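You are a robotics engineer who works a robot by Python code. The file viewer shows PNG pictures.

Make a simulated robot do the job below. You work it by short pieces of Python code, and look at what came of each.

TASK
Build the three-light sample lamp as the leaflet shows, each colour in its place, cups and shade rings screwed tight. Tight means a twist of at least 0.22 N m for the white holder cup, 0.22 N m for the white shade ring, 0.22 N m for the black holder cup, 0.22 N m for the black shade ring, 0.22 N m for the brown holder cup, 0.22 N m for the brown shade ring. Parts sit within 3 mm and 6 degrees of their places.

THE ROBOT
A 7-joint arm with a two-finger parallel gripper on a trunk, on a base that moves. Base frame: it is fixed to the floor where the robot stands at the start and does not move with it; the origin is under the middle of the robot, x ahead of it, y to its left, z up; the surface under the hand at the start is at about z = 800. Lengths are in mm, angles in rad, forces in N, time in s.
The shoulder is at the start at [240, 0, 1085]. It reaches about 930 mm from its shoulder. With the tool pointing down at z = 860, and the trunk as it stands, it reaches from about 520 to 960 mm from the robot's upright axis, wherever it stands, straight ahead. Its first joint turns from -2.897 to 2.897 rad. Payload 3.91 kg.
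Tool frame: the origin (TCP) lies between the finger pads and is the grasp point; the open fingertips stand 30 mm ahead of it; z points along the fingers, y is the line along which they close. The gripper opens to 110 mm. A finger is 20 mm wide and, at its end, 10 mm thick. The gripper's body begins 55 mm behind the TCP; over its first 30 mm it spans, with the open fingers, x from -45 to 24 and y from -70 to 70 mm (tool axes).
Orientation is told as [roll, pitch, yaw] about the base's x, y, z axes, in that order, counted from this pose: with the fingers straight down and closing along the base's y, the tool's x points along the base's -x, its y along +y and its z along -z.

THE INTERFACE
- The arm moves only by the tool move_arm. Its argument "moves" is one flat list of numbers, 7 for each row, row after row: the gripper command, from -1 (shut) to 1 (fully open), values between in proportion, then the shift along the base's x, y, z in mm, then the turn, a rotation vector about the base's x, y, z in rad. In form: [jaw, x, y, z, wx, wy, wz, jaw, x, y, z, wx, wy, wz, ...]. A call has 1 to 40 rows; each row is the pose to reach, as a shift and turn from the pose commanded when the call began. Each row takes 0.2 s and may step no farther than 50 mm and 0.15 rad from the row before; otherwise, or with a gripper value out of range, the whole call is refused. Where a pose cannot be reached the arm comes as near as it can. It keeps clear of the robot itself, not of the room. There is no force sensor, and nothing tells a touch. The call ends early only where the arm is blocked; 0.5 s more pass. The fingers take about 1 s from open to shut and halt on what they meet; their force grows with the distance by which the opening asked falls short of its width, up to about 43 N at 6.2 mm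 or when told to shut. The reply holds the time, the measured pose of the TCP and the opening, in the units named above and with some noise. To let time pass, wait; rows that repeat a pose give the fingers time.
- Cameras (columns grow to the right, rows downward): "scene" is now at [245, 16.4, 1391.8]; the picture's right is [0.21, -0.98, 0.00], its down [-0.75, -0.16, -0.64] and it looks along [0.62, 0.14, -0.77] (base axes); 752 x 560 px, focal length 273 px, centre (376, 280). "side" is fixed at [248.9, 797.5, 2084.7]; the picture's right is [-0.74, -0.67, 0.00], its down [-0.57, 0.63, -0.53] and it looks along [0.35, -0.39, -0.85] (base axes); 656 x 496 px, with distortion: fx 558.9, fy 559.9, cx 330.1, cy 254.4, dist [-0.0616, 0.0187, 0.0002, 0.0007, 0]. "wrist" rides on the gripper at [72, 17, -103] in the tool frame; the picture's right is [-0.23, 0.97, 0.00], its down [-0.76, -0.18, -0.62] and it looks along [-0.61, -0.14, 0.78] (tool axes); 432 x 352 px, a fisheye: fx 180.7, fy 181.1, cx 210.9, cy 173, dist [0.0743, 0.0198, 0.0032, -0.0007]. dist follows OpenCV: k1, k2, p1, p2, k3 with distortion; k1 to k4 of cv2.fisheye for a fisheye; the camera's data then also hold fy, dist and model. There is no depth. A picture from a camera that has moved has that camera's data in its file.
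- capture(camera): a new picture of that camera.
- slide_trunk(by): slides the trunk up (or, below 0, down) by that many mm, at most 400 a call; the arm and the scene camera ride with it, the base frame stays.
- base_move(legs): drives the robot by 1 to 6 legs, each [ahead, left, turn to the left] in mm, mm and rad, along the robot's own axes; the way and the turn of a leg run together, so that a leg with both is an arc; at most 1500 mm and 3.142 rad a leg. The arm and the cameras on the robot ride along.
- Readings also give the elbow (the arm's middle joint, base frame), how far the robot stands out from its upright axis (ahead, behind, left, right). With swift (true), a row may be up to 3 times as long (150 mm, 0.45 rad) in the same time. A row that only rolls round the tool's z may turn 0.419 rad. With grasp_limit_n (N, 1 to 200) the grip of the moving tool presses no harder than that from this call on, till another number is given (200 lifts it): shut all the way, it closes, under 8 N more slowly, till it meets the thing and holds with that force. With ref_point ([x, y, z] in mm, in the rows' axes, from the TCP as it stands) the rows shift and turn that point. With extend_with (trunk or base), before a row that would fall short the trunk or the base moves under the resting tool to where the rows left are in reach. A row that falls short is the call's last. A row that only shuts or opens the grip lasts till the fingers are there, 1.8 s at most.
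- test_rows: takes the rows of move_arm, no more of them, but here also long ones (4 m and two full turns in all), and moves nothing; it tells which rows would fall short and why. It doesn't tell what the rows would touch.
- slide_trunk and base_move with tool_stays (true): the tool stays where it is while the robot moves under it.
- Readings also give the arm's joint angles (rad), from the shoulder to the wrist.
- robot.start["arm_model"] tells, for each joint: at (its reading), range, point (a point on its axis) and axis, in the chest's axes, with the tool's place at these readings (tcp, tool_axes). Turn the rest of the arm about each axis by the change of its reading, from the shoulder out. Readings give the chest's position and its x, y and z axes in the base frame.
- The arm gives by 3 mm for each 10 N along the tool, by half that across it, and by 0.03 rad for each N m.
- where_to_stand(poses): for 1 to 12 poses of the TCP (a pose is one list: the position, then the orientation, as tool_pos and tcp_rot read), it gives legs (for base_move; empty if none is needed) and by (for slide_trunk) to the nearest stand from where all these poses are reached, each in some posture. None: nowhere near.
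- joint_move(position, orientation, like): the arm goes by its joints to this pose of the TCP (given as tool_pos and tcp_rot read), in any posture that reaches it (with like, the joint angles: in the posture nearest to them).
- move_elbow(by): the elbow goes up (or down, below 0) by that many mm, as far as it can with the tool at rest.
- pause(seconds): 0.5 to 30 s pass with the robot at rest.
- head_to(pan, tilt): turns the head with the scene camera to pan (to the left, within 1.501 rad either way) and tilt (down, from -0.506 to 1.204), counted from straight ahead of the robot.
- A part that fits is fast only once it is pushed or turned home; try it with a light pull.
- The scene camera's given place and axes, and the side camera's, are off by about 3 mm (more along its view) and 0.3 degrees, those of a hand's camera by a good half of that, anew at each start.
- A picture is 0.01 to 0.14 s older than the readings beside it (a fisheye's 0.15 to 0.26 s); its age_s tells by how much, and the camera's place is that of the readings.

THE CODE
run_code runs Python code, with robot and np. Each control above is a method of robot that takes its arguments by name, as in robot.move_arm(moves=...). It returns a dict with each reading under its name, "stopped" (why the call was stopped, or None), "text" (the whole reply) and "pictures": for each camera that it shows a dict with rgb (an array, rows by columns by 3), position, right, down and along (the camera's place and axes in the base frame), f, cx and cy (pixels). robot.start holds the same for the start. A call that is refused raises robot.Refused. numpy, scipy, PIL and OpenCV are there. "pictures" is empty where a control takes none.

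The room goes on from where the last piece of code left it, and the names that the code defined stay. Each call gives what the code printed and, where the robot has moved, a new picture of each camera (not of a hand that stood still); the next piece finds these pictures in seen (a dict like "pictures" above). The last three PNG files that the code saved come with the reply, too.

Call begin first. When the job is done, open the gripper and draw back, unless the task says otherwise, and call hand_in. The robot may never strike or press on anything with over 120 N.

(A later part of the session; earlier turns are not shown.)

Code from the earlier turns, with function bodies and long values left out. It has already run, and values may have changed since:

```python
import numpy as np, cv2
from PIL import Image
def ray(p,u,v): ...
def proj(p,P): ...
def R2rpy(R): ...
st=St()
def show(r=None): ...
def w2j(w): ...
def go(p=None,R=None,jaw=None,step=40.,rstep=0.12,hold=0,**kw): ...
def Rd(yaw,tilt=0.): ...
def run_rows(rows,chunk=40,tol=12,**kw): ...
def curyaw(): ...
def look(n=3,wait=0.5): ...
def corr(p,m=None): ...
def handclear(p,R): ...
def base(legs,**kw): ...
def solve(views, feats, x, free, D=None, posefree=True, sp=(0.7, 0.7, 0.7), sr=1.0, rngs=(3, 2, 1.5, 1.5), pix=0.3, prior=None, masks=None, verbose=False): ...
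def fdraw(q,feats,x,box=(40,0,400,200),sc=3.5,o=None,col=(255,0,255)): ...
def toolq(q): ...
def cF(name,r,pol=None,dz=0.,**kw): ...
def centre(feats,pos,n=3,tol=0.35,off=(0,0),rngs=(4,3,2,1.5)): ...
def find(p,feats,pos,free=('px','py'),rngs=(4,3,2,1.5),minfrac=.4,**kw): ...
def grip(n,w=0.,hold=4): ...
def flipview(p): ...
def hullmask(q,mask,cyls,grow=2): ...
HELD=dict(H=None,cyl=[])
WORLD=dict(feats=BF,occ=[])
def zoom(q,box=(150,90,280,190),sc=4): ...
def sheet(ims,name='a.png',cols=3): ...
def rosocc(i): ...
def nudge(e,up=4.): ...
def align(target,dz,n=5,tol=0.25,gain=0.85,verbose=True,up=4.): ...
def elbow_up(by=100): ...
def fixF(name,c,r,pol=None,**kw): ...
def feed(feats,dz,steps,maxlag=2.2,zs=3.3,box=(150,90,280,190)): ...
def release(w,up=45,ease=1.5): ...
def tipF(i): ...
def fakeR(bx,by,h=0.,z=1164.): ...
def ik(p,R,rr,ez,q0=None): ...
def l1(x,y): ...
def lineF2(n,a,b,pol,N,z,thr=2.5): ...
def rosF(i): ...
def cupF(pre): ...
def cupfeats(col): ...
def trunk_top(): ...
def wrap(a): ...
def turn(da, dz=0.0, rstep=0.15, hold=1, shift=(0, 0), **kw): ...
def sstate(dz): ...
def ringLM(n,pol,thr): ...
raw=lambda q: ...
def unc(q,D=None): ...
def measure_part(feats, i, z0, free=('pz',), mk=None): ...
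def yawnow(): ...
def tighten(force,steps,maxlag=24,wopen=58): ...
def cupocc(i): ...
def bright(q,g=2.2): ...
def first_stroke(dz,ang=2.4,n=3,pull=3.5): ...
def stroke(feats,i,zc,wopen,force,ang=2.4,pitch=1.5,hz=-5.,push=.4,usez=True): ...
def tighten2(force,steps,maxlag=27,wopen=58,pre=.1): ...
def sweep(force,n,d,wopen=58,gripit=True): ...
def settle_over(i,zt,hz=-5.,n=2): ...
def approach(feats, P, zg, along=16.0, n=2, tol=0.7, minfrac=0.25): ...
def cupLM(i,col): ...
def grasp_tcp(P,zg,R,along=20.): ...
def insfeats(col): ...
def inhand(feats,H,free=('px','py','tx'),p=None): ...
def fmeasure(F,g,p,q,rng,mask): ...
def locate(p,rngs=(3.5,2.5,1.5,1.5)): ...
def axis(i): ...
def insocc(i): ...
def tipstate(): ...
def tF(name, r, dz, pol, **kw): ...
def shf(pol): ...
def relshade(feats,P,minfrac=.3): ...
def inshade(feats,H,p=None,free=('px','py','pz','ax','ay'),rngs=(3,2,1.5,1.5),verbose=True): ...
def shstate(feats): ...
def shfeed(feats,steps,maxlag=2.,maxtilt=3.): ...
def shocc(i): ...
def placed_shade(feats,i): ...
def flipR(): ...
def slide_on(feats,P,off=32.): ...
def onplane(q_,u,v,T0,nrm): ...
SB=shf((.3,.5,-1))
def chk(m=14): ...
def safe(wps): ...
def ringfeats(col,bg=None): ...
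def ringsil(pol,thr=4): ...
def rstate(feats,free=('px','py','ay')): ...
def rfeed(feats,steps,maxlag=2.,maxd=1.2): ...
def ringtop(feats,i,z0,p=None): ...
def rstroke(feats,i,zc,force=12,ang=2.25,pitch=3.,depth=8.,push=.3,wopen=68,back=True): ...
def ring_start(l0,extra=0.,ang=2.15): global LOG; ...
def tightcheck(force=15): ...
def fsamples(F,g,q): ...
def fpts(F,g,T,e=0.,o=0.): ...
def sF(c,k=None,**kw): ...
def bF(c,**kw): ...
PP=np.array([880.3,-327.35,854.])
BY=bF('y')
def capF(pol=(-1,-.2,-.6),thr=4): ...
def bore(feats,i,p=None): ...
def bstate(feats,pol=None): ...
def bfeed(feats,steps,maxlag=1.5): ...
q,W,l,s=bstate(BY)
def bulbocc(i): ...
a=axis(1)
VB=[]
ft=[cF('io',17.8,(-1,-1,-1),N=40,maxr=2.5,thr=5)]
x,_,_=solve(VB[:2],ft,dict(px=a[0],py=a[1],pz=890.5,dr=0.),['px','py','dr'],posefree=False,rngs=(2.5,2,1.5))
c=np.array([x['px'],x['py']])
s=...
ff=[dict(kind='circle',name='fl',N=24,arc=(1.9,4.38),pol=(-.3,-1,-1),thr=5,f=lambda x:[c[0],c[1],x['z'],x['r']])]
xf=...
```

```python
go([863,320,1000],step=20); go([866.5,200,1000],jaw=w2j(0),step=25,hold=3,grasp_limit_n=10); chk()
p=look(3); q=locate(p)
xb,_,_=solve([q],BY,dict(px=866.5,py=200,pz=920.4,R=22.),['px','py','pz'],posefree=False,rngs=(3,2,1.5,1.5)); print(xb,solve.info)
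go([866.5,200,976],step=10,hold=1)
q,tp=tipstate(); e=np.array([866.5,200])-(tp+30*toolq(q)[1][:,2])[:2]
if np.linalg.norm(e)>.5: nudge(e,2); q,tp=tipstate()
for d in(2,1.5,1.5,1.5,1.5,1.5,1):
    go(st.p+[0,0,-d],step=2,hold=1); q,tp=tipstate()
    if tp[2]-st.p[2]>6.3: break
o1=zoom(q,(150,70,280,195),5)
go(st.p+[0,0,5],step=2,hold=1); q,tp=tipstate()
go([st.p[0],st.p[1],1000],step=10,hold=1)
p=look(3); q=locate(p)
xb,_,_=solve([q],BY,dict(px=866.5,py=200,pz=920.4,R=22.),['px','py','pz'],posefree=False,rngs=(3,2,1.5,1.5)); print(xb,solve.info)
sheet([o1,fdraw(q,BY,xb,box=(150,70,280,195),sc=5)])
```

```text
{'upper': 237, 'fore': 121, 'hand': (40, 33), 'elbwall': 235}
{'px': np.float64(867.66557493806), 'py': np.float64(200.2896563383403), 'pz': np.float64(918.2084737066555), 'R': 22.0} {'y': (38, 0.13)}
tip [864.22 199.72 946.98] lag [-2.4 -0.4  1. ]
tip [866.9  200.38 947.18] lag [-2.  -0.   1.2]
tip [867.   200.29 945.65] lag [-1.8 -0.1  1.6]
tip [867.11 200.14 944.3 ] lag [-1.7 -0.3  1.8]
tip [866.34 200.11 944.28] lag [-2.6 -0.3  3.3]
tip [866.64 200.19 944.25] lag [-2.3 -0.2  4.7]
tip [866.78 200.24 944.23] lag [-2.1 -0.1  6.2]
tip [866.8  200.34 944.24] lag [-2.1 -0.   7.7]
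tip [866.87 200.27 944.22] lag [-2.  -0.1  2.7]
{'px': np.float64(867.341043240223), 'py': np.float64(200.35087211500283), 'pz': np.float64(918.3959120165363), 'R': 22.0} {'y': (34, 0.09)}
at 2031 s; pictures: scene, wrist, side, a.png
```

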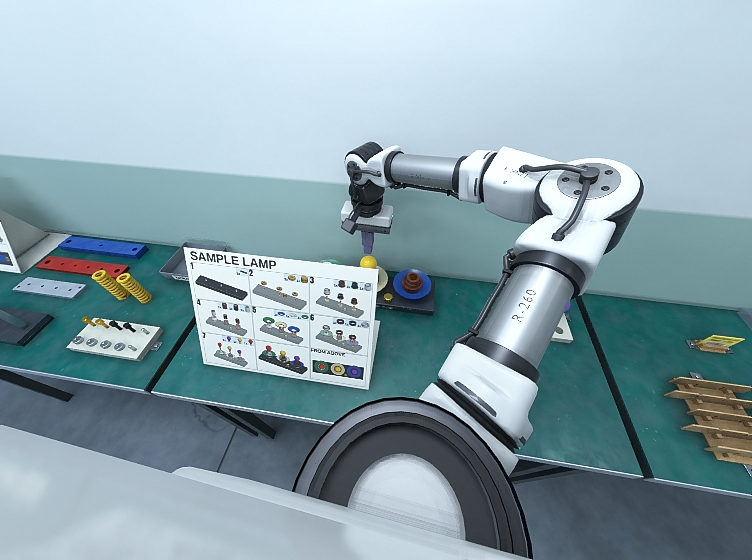

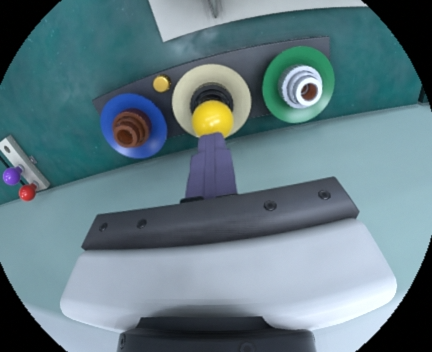

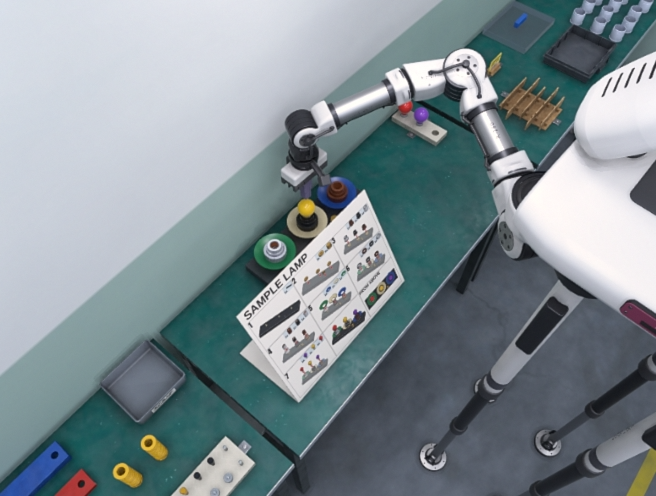

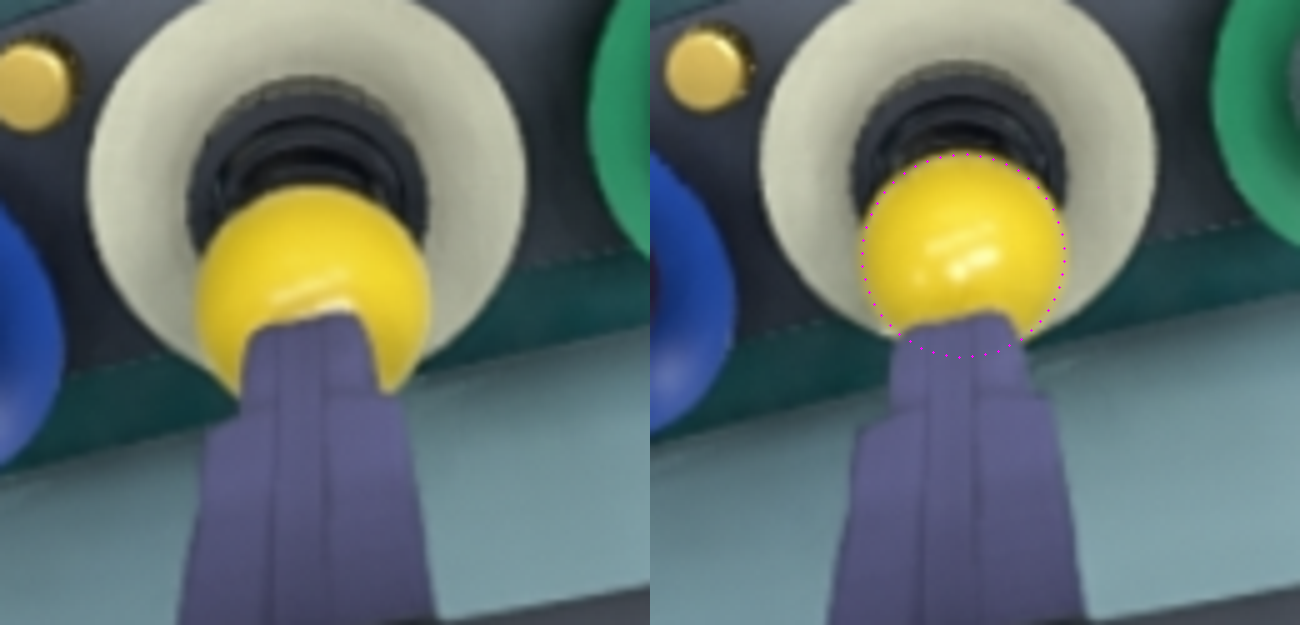

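```python
go([866,60,1005],jaw=w2j(64),step=30); go([855,-120,1000],Rd(-.1),step=30,hold=1)
base([[4,-258,0]],tool_stays=True); trunk_top()
def pick_bulb(feats,P,R=None):
    go([P[0],P[1],940],Rd(0),jaw=w2j(64),step=25,hold=1); chk()
    P,x,q=find(look(),feats,P); print(P,solve.info)
    go([P[0],P[1],902],step=12,hold=1)
    P,x,q=centre(feats,P,n=2,tol=.5,off=(0,.25))
    go([st.p[0],st.p[1],869.5],step=10,hold=1); chk()
    P,x,q=approach(feats,P,854,along=15.5,n=1,tol=.9)
    grip(8,hold=4); show()
    go(st.p+[0,0,20],step=4); go(st.p+[0,0,60],step=15,hold=1)
def bulb_inhand(feats,pol=(-1,-.2,-.6)):
    p=look(6); qq=flipview(p)
    x,_,_=solve([qq],feats,dict(px=0.,py=.2,pz=-15.5,R=22.),['px','py','pz'],posefree=False,rngs=(3,2,1.5,1.5)); print(x,solve.info)
    xc,_,_=solve([qq],capF(pol),dict(cx=x['px'],cy=x['py'],cz=x['pz']-49.1,cr=10.7),['cx','cy'],posefree=False,rngs=(3,2,1.5,1.5)); print(xc,solve.info,solve.sd)
    o=fdraw(qq,feats,x,box=(165,100,260,195),sc=8); Image.fromarray(fdraw(qq,capF(),xc,box=(165,100,260,195),sc=8,o=o)).save('a.png')
    return x,xc
BPu=bF('p')
pick_bulb(BPu,PP)
go([820,-210,965],step=25,hold=1)
x,xc=bulb_inhand(BPu)
```

```text
base [124.9, -184.7, -0.019] None
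{'upper': 432, 'fore': 447, 'hand': (423, 40), 'elbwall': 351}
[ 879.97  -327.504  854.   ] {'p': (48, 0.15)}
part [ 880.5   -328.323  854.   ] tip [ 879.973 -327.16   871.131] err [  0.527  -1.163 -17.131] {'p': (48, 0.12)}
part [ 880.566 -328.346  854.   ] tip [ 880.326 -328.159  870.985] err [  0.24   -0.188 -16.985] {'p': (48, 0.12)}
{'upper': 432, 'fore': 443, 'hand': (430, 37), 'elbwall': 340}
part [ 881.242 -328.597  854.   ] e [ 0.019 -0.188 -0.518] {'p': (48, 0.37)}
t 2049.7 pos [881.5, -328.4, 870.7] rot [-0.002, 0.0, -0.001] w 42.8 q [1.009, 1.669, -1.899, 1.641, -1.494, 1.241, -2.559] elb [578.1, -484.4, 1191.2] stop None
{'px': np.float64(-0.4270890829212402), 'py': np.float64(0.24795209493689474), 'pz': np.float64(-15.470720638030862), 'R': 22.0} {'p': (26, 0.08)}
{'cx': np.float64(-0.3538281490111008), 'cy': np.float64(0.383487686691261), 'cz': np.float64(-64.57072063803086), 'cr': 10.7} {'cap': (20, 0.12)} [0.095 0.146]
at 2055 s; pictures: scene, wrist, side, a.png
```

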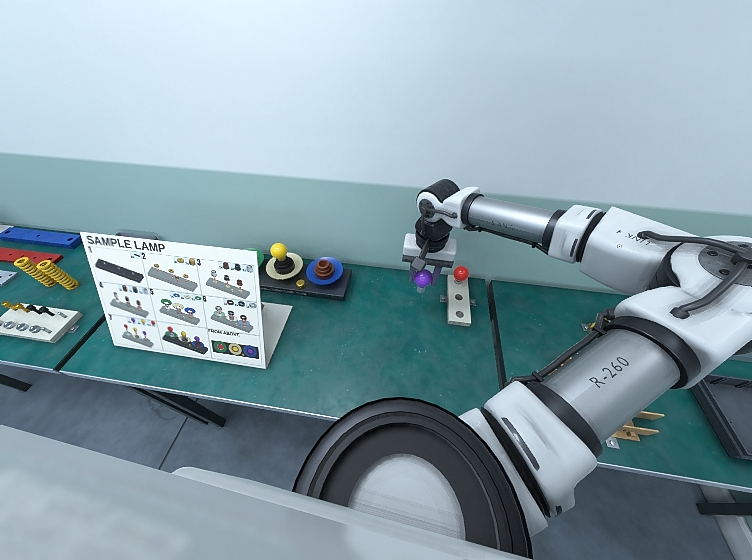

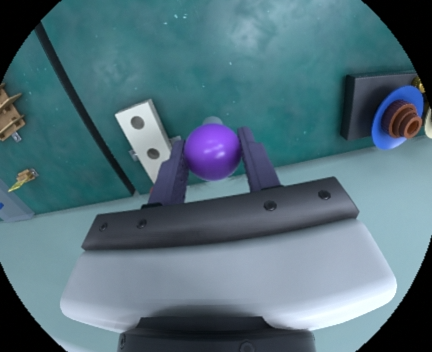

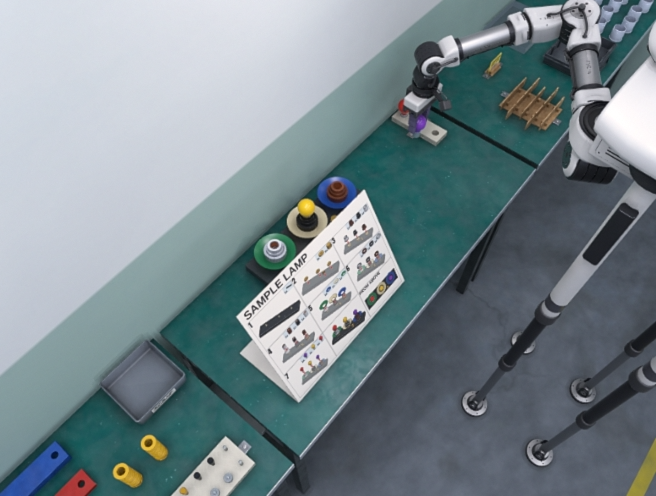

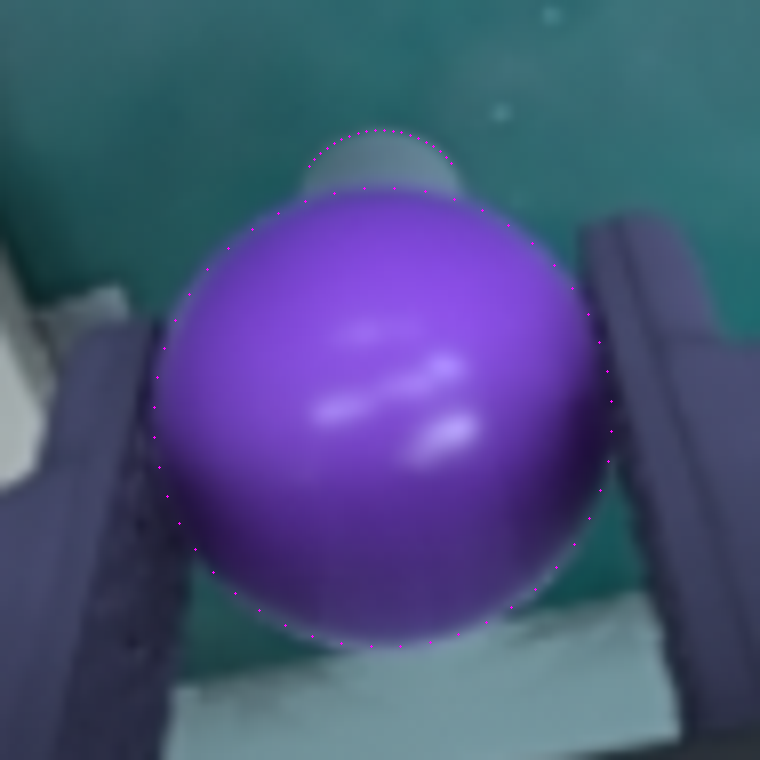

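```python
HELD.update(H=np.array([-.38,.3,-15.5]),cyl=[(-8,8,24,24),(0,-56,22,12),(8,22,22,10)])
a=axis(3); safe([(np.array([850,-100,1005.]),Rd(0),st.jaw),(np.array([a[0],a[1],1005.]),Rd(0),st.jaw),(np.array([a[0],a[1],930.]),Rd(0),st.jaw)])
go([850,-100,1005],step=25); go([a[0],a[1],1005],step=25,hold=1); chk()
BBr=[cF('io',17.8,(-1,-.6,-.4),N=30,arc=(-1.7,1.7),maxr=2.5,thr=3)]
x,q=bore(BBr,3); o1=fdraw(bright(q,1.4),BBr,x,box=(160,70,265,170),sc=7); Image.fromarray(o1).save('b.png')
go([st.p[0],st.p[1],890.5+68+3],step=12,hold=1)
T3=axis(3)[:2]
q,W,e=align(T3,-50,n=4,tol=.35,up=3)
q,W,l,l0=bfeed(BPu,[3,2,2,2,4,4,4,2,1.5,1,1,1,1,1,1],maxlag=2.)
```

```text
every row is in reach
{'upper': 362, 'fore': 156, 'hand': (57, 29), 'elbwall': 198}
{'px': 868.81, 'py': 75.53, 'pz': 890.5, 'dr': -0.37} {'io': (30, 0.14)} [0.22  0.118 0.149] axis [869.902  74.852]
 held [869.061  75.59  897.033] err [ 0.841 -0.738] rpy [-1.8  0.7 -0.6] sd [0.208 0.219 0.226] {'foot': (15, 0.15), 'knob': (24, 0.26), 'front': (48, 0.11), 'right': (7, 1.3), 'sgreen': (14, 0.59), 'scream': (32, 0.35), 'sblue': (25, 0.15)}
 held [869.412  74.872 897.343] err [ 0.49 -0.02] rpy [-4.3  2.5 -0.5] sd [0.21  0.217 0.227] 
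 held [870.134  75.056 897.126] err [-0.232 -0.203] rpy [-2.5  0.9 -0.6] sd [0.205 0.219 0.222] 
globe [870.22  75.18 947.18] lag [-0.4  0.7  1.2] slip z -0.2 w 42.8 yaw -0.00 lag -1 {'p': (25, 0.16)}
globe [870.24  75.25 944.1 ] lag [-0.4  0.8  1.1] slip z -0.2 w 42.8 yaw -0.00 lag -0 {'p': (24, 0.2)}
globe [869.38  75.06 942.55] lag [-1.3  0.6  1.5] slip z -0.2 w 42.8 yaw -0.00 lag 0 {'p': (24, 0.14)}
globe [869.81  74.95 939.81] lag [-0.8  0.5  0.8] slip z -0.2 w 42.8 yaw -0.00 lag -1 {'p': (24, 0.14)}
globe [869.99  75.05 937.61] lag [-0.6  0.6  0.6] slip z -0.2 w 42.8 yaw -0.00 lag -0 {'p': (24, 0.12)}
globe [869.88  75.99 934.01] lag [-0.7  1.5  1. ] slip z -0.2 w 42.8 yaw -0.00 lag -1 {'p': (26, 0.2)}
globe [869.62  76.05 928.96] lag [-1.   1.6 -0. ] slip z -0.3 w 42.8 yaw -0.00 lag -0 {'p': (24, 0.17)}
globe [869.57  75.9  925.94] lag [-1.1  1.4  0.9] slip z -0.3 w 42.8 yaw -0.00 lag -0 {'p': (23, 0.16)}
globe [869.59  76.04 924.16] lag [-1.1  1.6  1.2] slip z -0.3 w 42.8 yaw -0.00 lag -0 {'p': (25, 0.16)}
globe [869.72  75.94 922.2 ] lag [-0.9  1.5  0.7] slip z -0.4 w 42.8 yaw -0.00 lag 1 {'p': (25, 0.16)}
globe [869.71  75.99 922.31] lag [-0.9  1.5  1.8] slip z -0.4 w 42.8 yaw -0.00 lag 0 {'p': (23, 0.16)}
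globe [869.67  75.94 920.95] lag [-1.   1.5  1.5] slip z -0.4 w 42.8 yaw -0.00 lag -1 {'p': (24, 0.19)}
globe [869.65  75.98 920.7 ] lag [-1.   1.5  2.2] slip z -0.3 w 42.8 yaw -0.00 lag -1 {'p': (26, 0.19)}
globe [869.6   75.57 921.23] lag [-1.1  1.1  3.7] slip z -0.3 w 42.8 yaw -0.00 lag -1 {'p': (25, 0.16)}
  resistance
at 2077 s; pictures: scene, wrist, side, b.png, a.png
```

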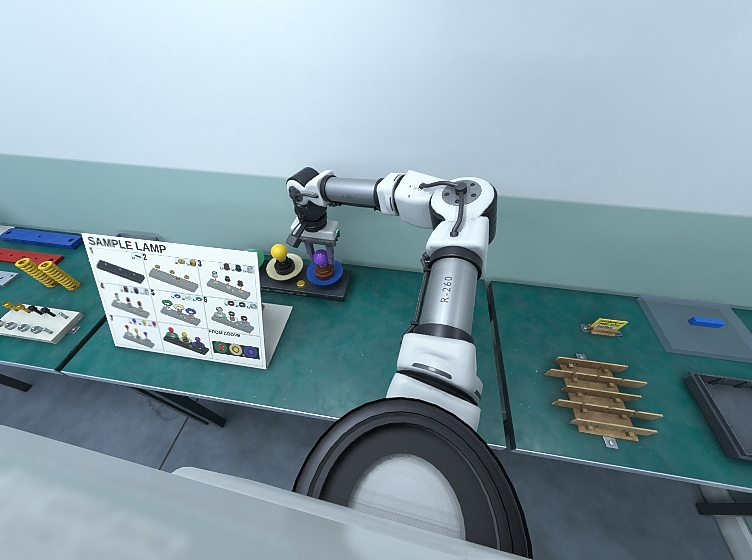

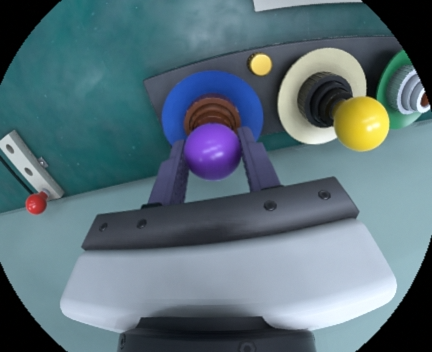

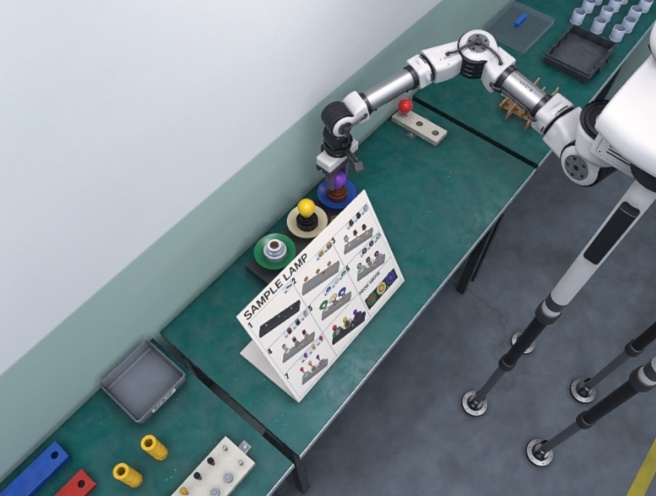

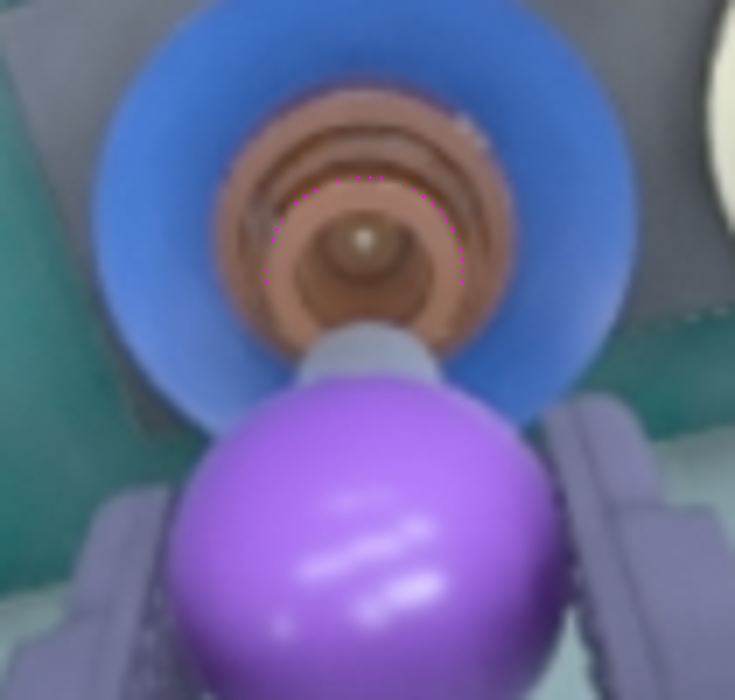

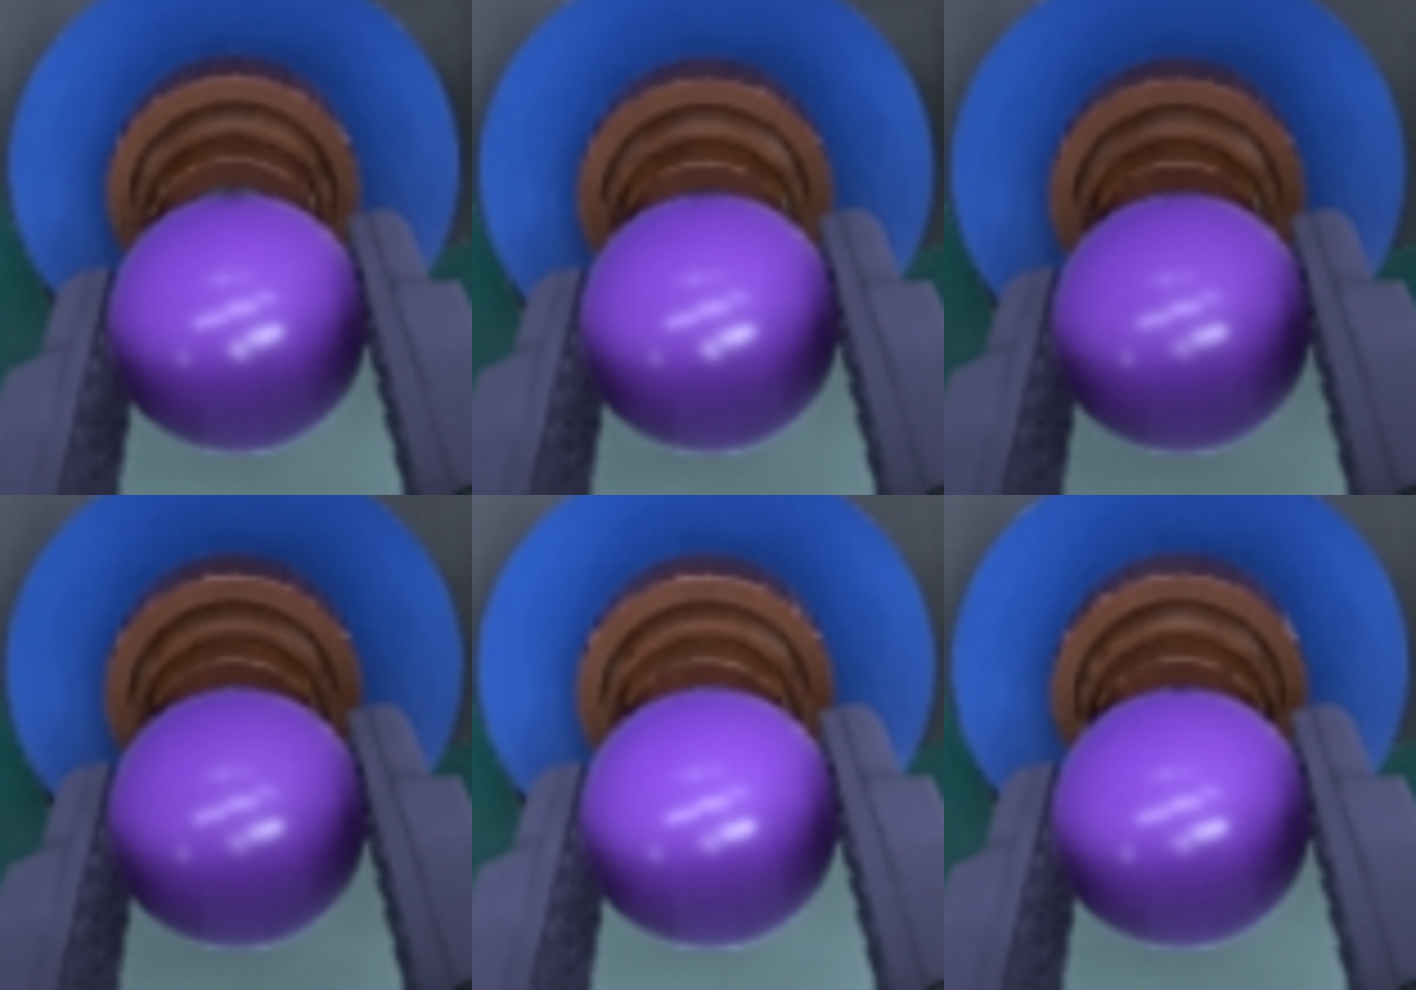

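```python
def lifttest(feats,up=13):
    q0,W0,l,s=bstate(feats)
    go(st.p+[0,0,up],step=2.5,hold=1); q1,W1,l,s=bstate(feats)
    sheet([zoom(bright(q_,1.5),(170,85,255,150),8) for q_ in(q0,q1)],'b.png')
lifttest(BPu)
```

```text
globe [869.6   75.57 921.22] lag [-1.1  1.1  3.7] slip z -0.4 w 42.8 yaw -0.00 lag -1 {'p': (24, 0.17)}
globe [870.15  75.57 932.45] lag [-0.5  1.1  1.9] slip z -0.3 w 42.8 yaw -0.00 lag -1 {'p': (26, 0.15)}
at 2080 s; pictures: scene, wrist, side, b.png
```

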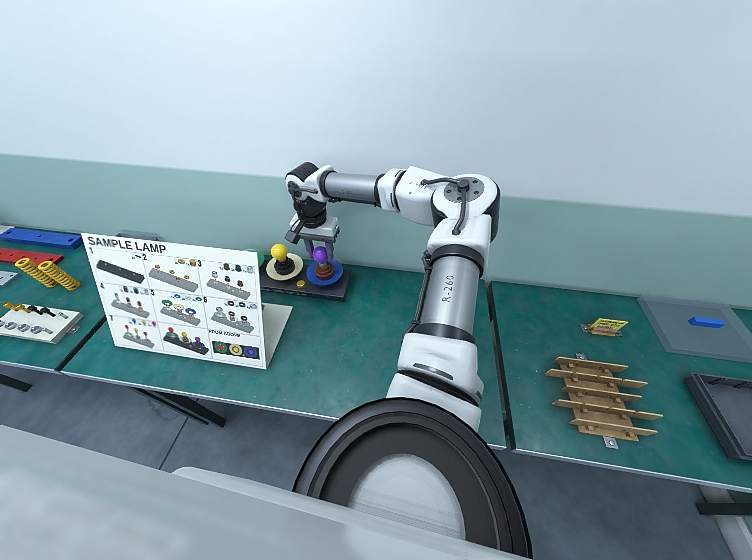

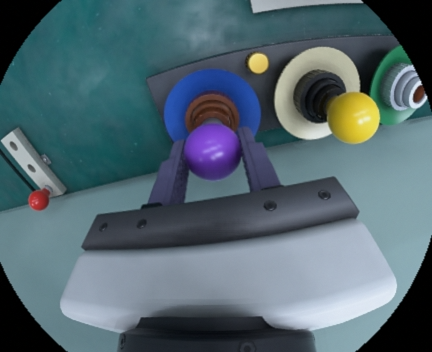

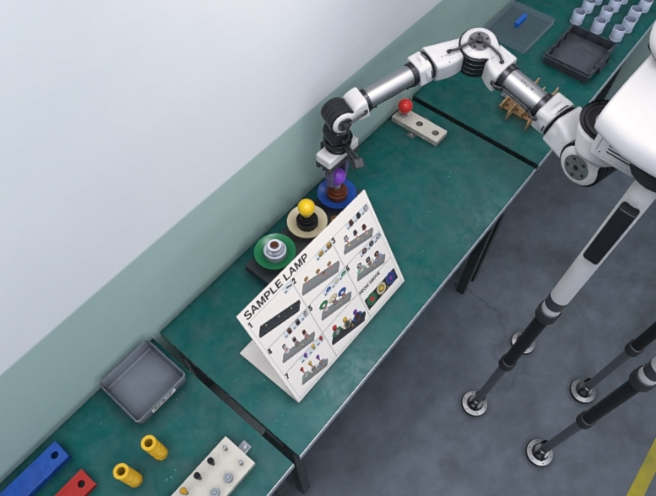

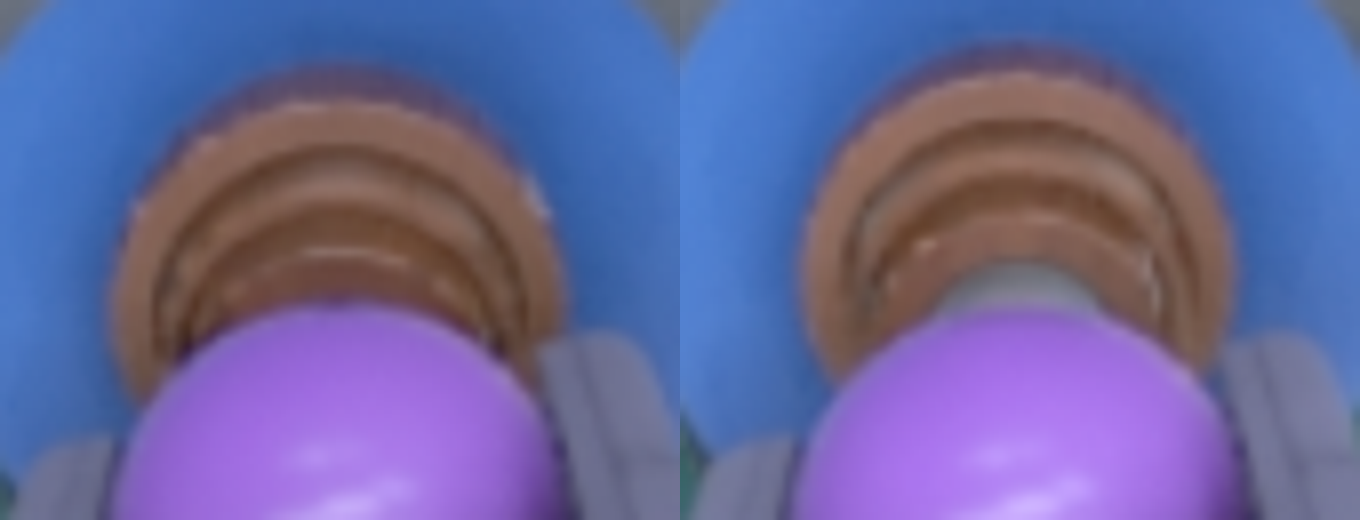

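```python
grip(14,hold=3)
go(st.p+[0,0,-9],step=2.5,hold=1)
q,W,l,l0=bfeed(BPu,[1,1,1,1,1,1,1,1],maxlag=5.)
lifttest(BPu,up=15)
```

```text
globe [869.79  76.12 923.27] lag [-0.9  1.7  1.8] slip z -0.3 w 42.9 yaw -0.00 lag 0 {'p': (23, 0.19)}
globe [869.77  75.99 921.93] lag [-0.9  1.5  1.4] slip z -0.3 w 42.9 yaw -0.00 lag -0 {'p': (24, 0.13)}
globe [869.79  76.01 920.99] lag [-0.9  1.5  1.5] slip z -0.4 w 42.9 yaw -0.00 lag -0 {'p': (22, 0.21)}
globe [869.65  75.53 921.44] lag [-1.   1.1  2.9] slip z -0.3 w 42.9 yaw -0.00 lag -1 {'p': (24, 0.19)}
globe [869.68  75.38 921.57] lag [-1.   0.9  4.1] slip z -0.4 w 42.9 yaw -0.00 lag -1 {'p': (22, 0.2)}
globe [869.69  75.4  921.37] lag [-0.9  0.9  4.9] slip z -0.3 w 42.9 yaw -0.00 lag -1 {'p': (25, 0.19)}
globe [869.7   75.43 921.36] lag [-0.9  1.   5.9] slip z -0.3 w 42.9 yaw -0.00 lag -1 {'p': (23, 0.19)}
globe [869.75  75.44 921.39] lag [-0.9  1.   6.9] slip z -0.3 w 42.9 yaw -0.00 lag -1 {'p': (24, 0.18)}
  resistance
globe [869.76  75.44 921.38] lag [-0.9  1.   6.9] slip z -0.3 w 42.9 yaw -0.00 lag -1 {'p': (23, 0.19)}
globe [869.51  75.33 929.88] lag [-1.1  0.9  0.4] slip z -0.2 w 42.9 yaw -0.00 lag -1 {'p': (25, 0.15)}
at 2092 s; pictures: scene, wrist, side, a.png, b.png
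```

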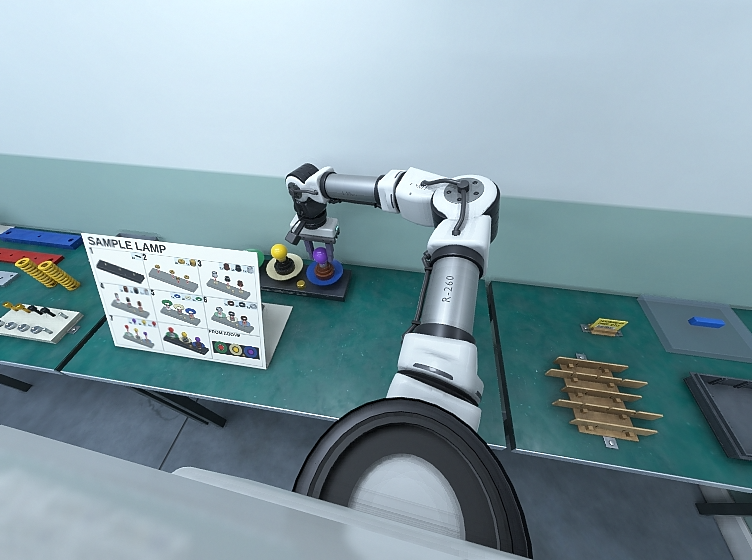

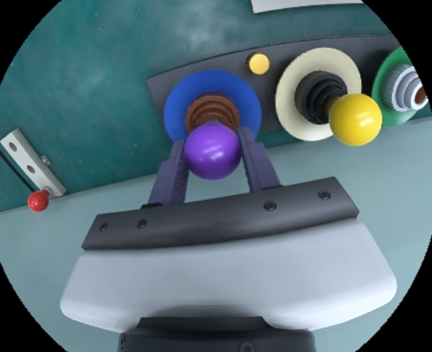

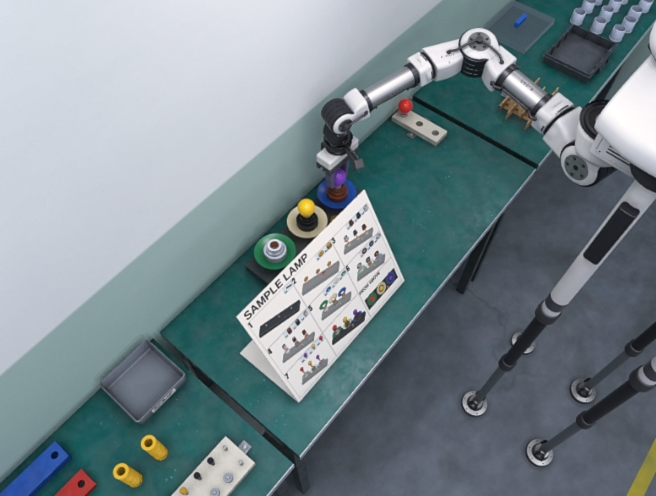

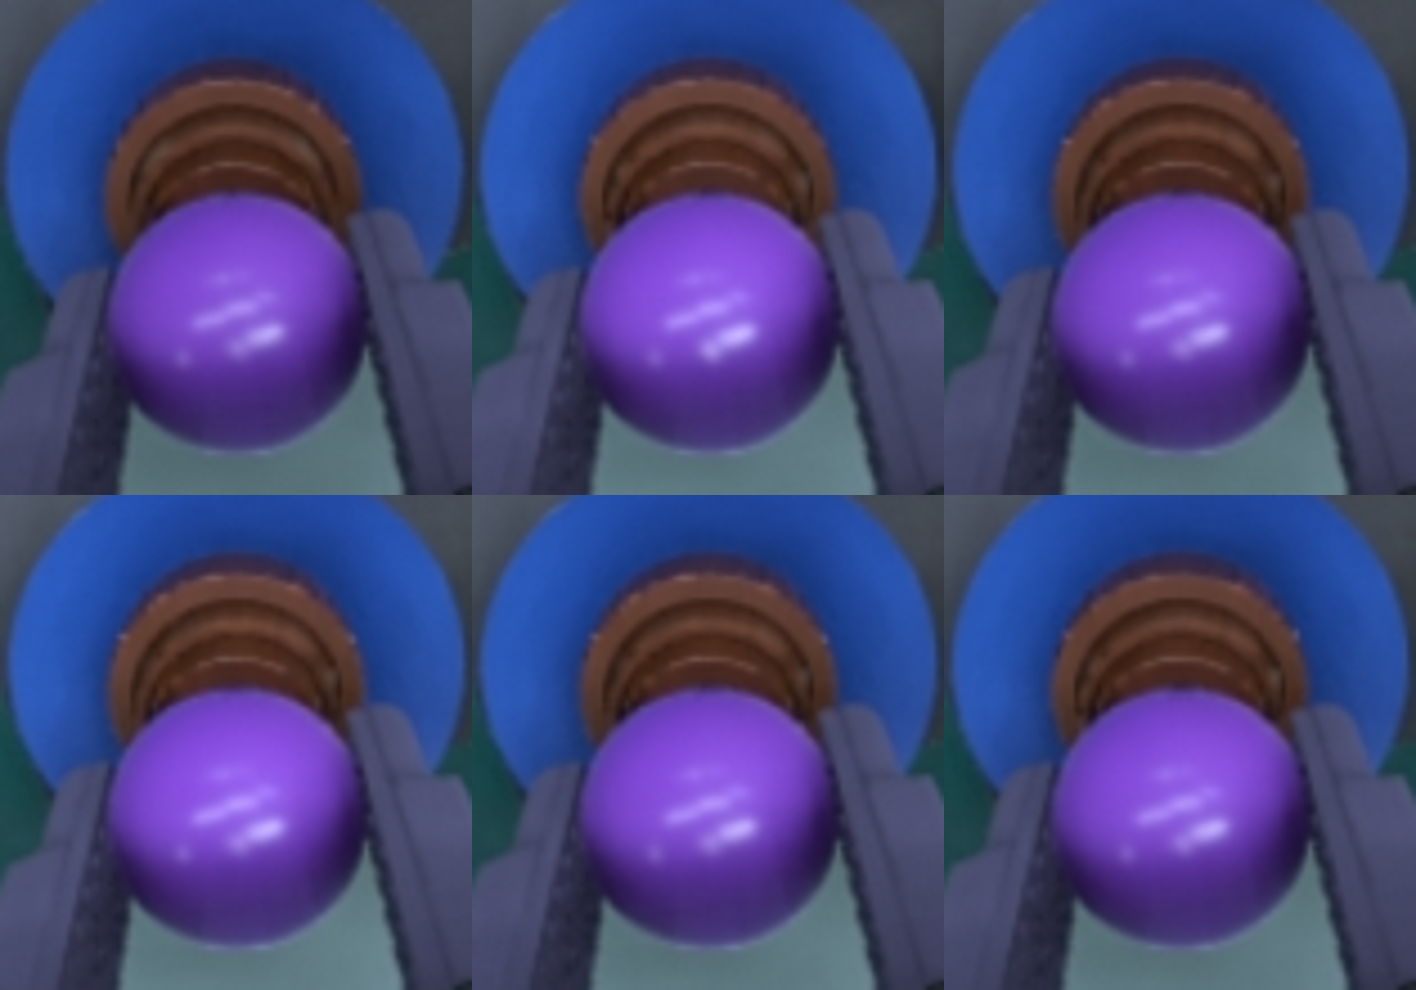

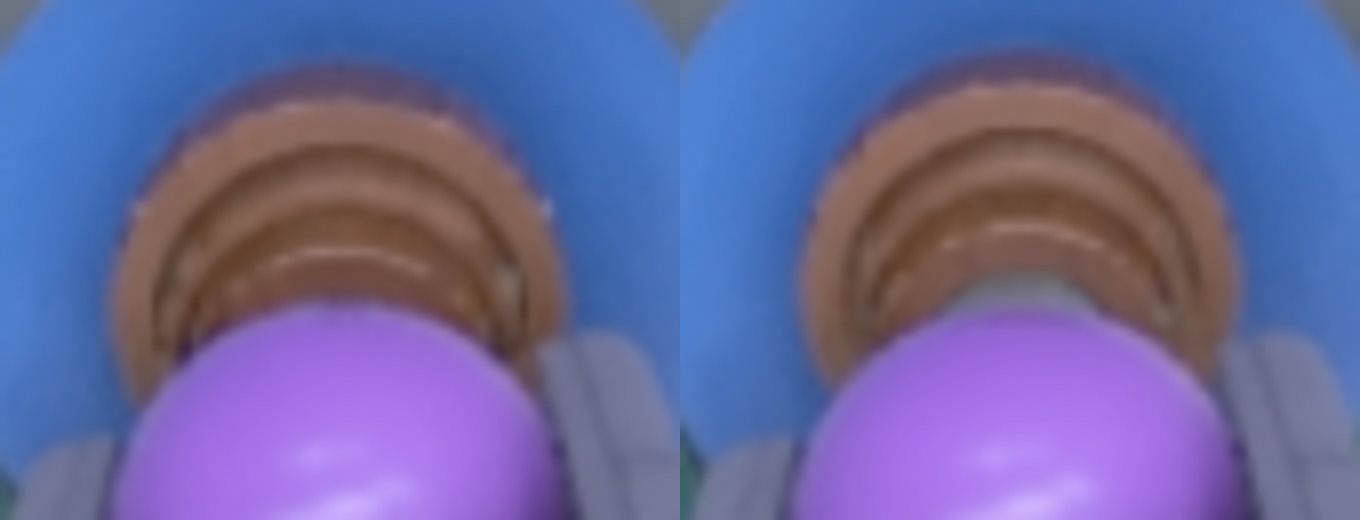

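```python
turn(.4,rstep=.15)
go(st.p+[0,0,-11.3],step=2.5,hold=1)
def relstate(S_,feats):
    p=look(3,wait=.5); qq=flipview(p); H=HELD['H']
    m=hullmask(qq,p['mask'],[(H[0],H[1],H[2]+a_,H[2]+b,r0,r1) for a_,b,r0,r1 in HELD['cyl']])
    xs,_,_=solve([qq],S_[:1],dict(px=0,py=0,pz=862-p['tp'][2]),['px','py','pz'],posefree=False,masks=[m],rngs=(3,2,1.5,1.5)); n=solve.info
    xg,_,_=solve([qq],feats,dict(px=H[0],py=H[1],pz=H[2],R=22.),['py','pz'],posefree=False,rngs=(2.5,1.5,1.5))
    yl=wrap(R2rpy(toolq(corr(p))[1])[2]-curyaw())*1e3
    print('yaw %.2f'%curyaw(),'rim',np.round([xs['px'],xs['py'],xs['pz']],2),'globe in hand %.2f'%xg['pz'],'| globe z %.2f'%(862-xs['pz']+xg['pz']),'tcp z read %.1f'%p['tp'][2],'cmd %.1f'%st.p[2],'yawlag %.1f'%yl,'w',p['w'])
    return p
relstate(SB,BPu)
for k in range(14):
    turn(-.15,rstep=.05); relstate(SB,BPu)
    if wrap(st.last['tcp_rot'][2]-curyaw())*1e3>16: print('twist'); break
chk(10)
```

```text
yaw 0.40 rim [  0.15  -0.11 -73.84] globe in hand -15.88 | globe z 919.97 tcp z read 935.4 cmd 933.7 yawlag 0.8 w 42.9
yaw 0.25 rim [  0.13  -0.04 -74.23] globe in hand -15.91 | globe z 920.32 tcp z read 935.7 cmd 933.7 yawlag 3.8 w 42.9
yaw 0.10 rim [  0.29  -0.06 -74.46] globe in hand -15.92 | globe z 920.55 tcp z read 935.6 cmd 933.7 yawlag 4.8 w 42.8
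yaw -0.05 rim [ -0.08   0.16 -74.44] globe in hand -16.08 | globe z 920.36 tcp z read 935.6 cmd 933.7 yawlag 6.8 w 42.8
yaw -0.20 rim [  0.03   0.51 -74.22] globe in hand -16.32 | globe z 919.90 tcp z read 935.2 cmd 933.7 yawlag 2.4 w 42.8
yaw -0.35 rim [ -0.07   0.43 -74.24] globe in hand -16.10 | globe z 920.14 tcp z read 935.1 cmd 933.7 yawlag 6.7 w 42.8
yaw -0.50 rim [ -0.3    0.55 -74.29] globe in hand -16.06 | globe z 920.23 tcp z read 935.1 cmd 933.7 yawlag 0.1 w 42.6
yaw -0.65 rim [ -0.23   0.6  -74.  ] globe in hand -15.67 | globe z 920.34 tcp z read 934.8 cmd 933.7 yawlag 3.1 w 42.5
yaw -0.80 rim [  0.21   0.51 -73.77] globe in hand -14.68 | globe z 921.09 tcp z read 935.5 cmd 933.7 yawlag 0.9 w 42.0
yaw -0.95 rim [  0.45   0.97 -73.33] globe in hand -13.82 | globe z 921.51 tcp z read 935.2 cmd 933.7 yawlag 0.8 w 41.9
yaw -1.10 rim [  0.44   1.   -73.33] globe in hand -13.58 | globe z 921.75 tcp z read 935.0 cmd 933.7 yawlag 5.2 w 41.8
yaw -1.25 rim [  0.12   1.39 -73.33] globe in hand -13.86 | globe z 921.46 tcp z read 934.5 cmd 933.7 yawlag 4.1 w 41.8
yaw -1.40 rim [  0.17   1.23 -73.14] globe in hand -13.55 | globe z 921.60 tcp z read 934.5 cmd 933.7 yawlag 5.1 w 41.8
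yaw -1.55 rim [  0.54   1.15 -72.98] globe in hand -13.10 | globe z 921.88 tcp z read 936.2 cmd 933.7 yawlag 2.9 w 41.8
yaw -1.70 rim [  0.39   1.41 -72.94] globe in hand -12.88 | globe z 922.05 tcp z read 936.1 cmd 933.7 yawlag 3.6 w 41.8
{'upper': 350, 'fore': 116, 'hand': (85, 24), 'elbwall': 194}
at 2116 s; pictures: scene, wrist, side
```

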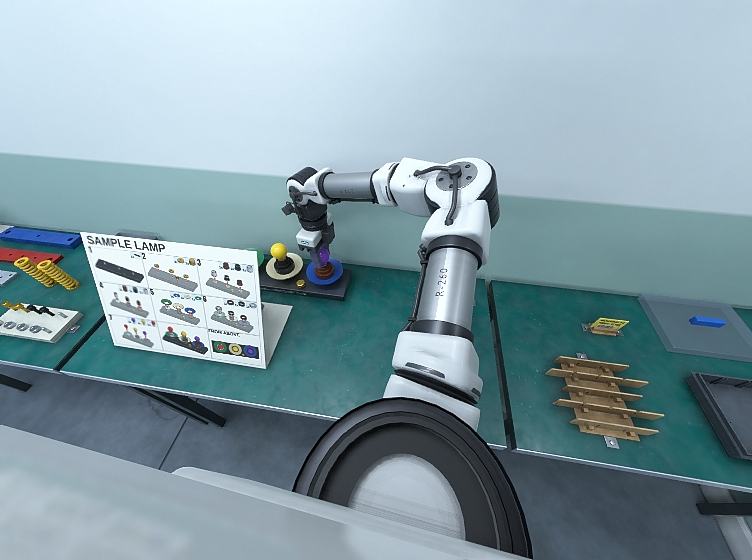

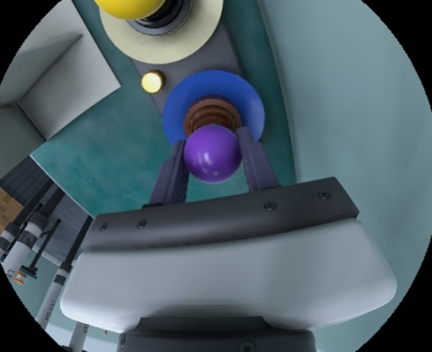

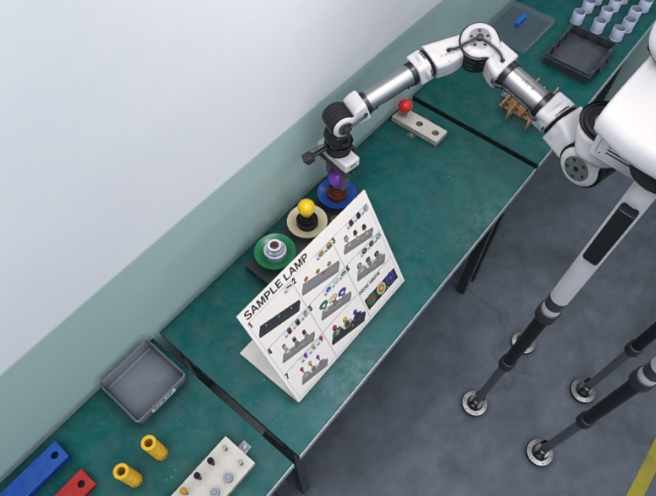

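```python
p=look(3); qq=flipview(p)
x,_,_=solve([qq],BPu,dict(px=0.,py=.2,pz=-15.,R=22.),['px','py','pz'],posefree=False,rngs=(3,2,1.5,1.5)); print(x,solve.info)
lifttest(BPu,up=11)
```

```text
{'px': np.float64(-0.5262302966802027), 'py': np.float64(0.3418032540865067), 'pz': np.float64(-12.630355140881049), 'R': 22.0} {'p': (24, 0.08)}
globe [869.61  76.09 918.6 ] lag [-1.1  1.6  0.4] slip z 2.6 w 41.8 yaw -1.70 lag 4 {'p': (24, 0.09)}
globe [870.09  76.5  928.66] lag [-0.6  2.  -0.5] slip z 2.7 w 41.8 yaw -1.70 lag 5 {'p': (25, 0.18)}
at 2118 s; pictures: scene, wrist, side, b.png
```

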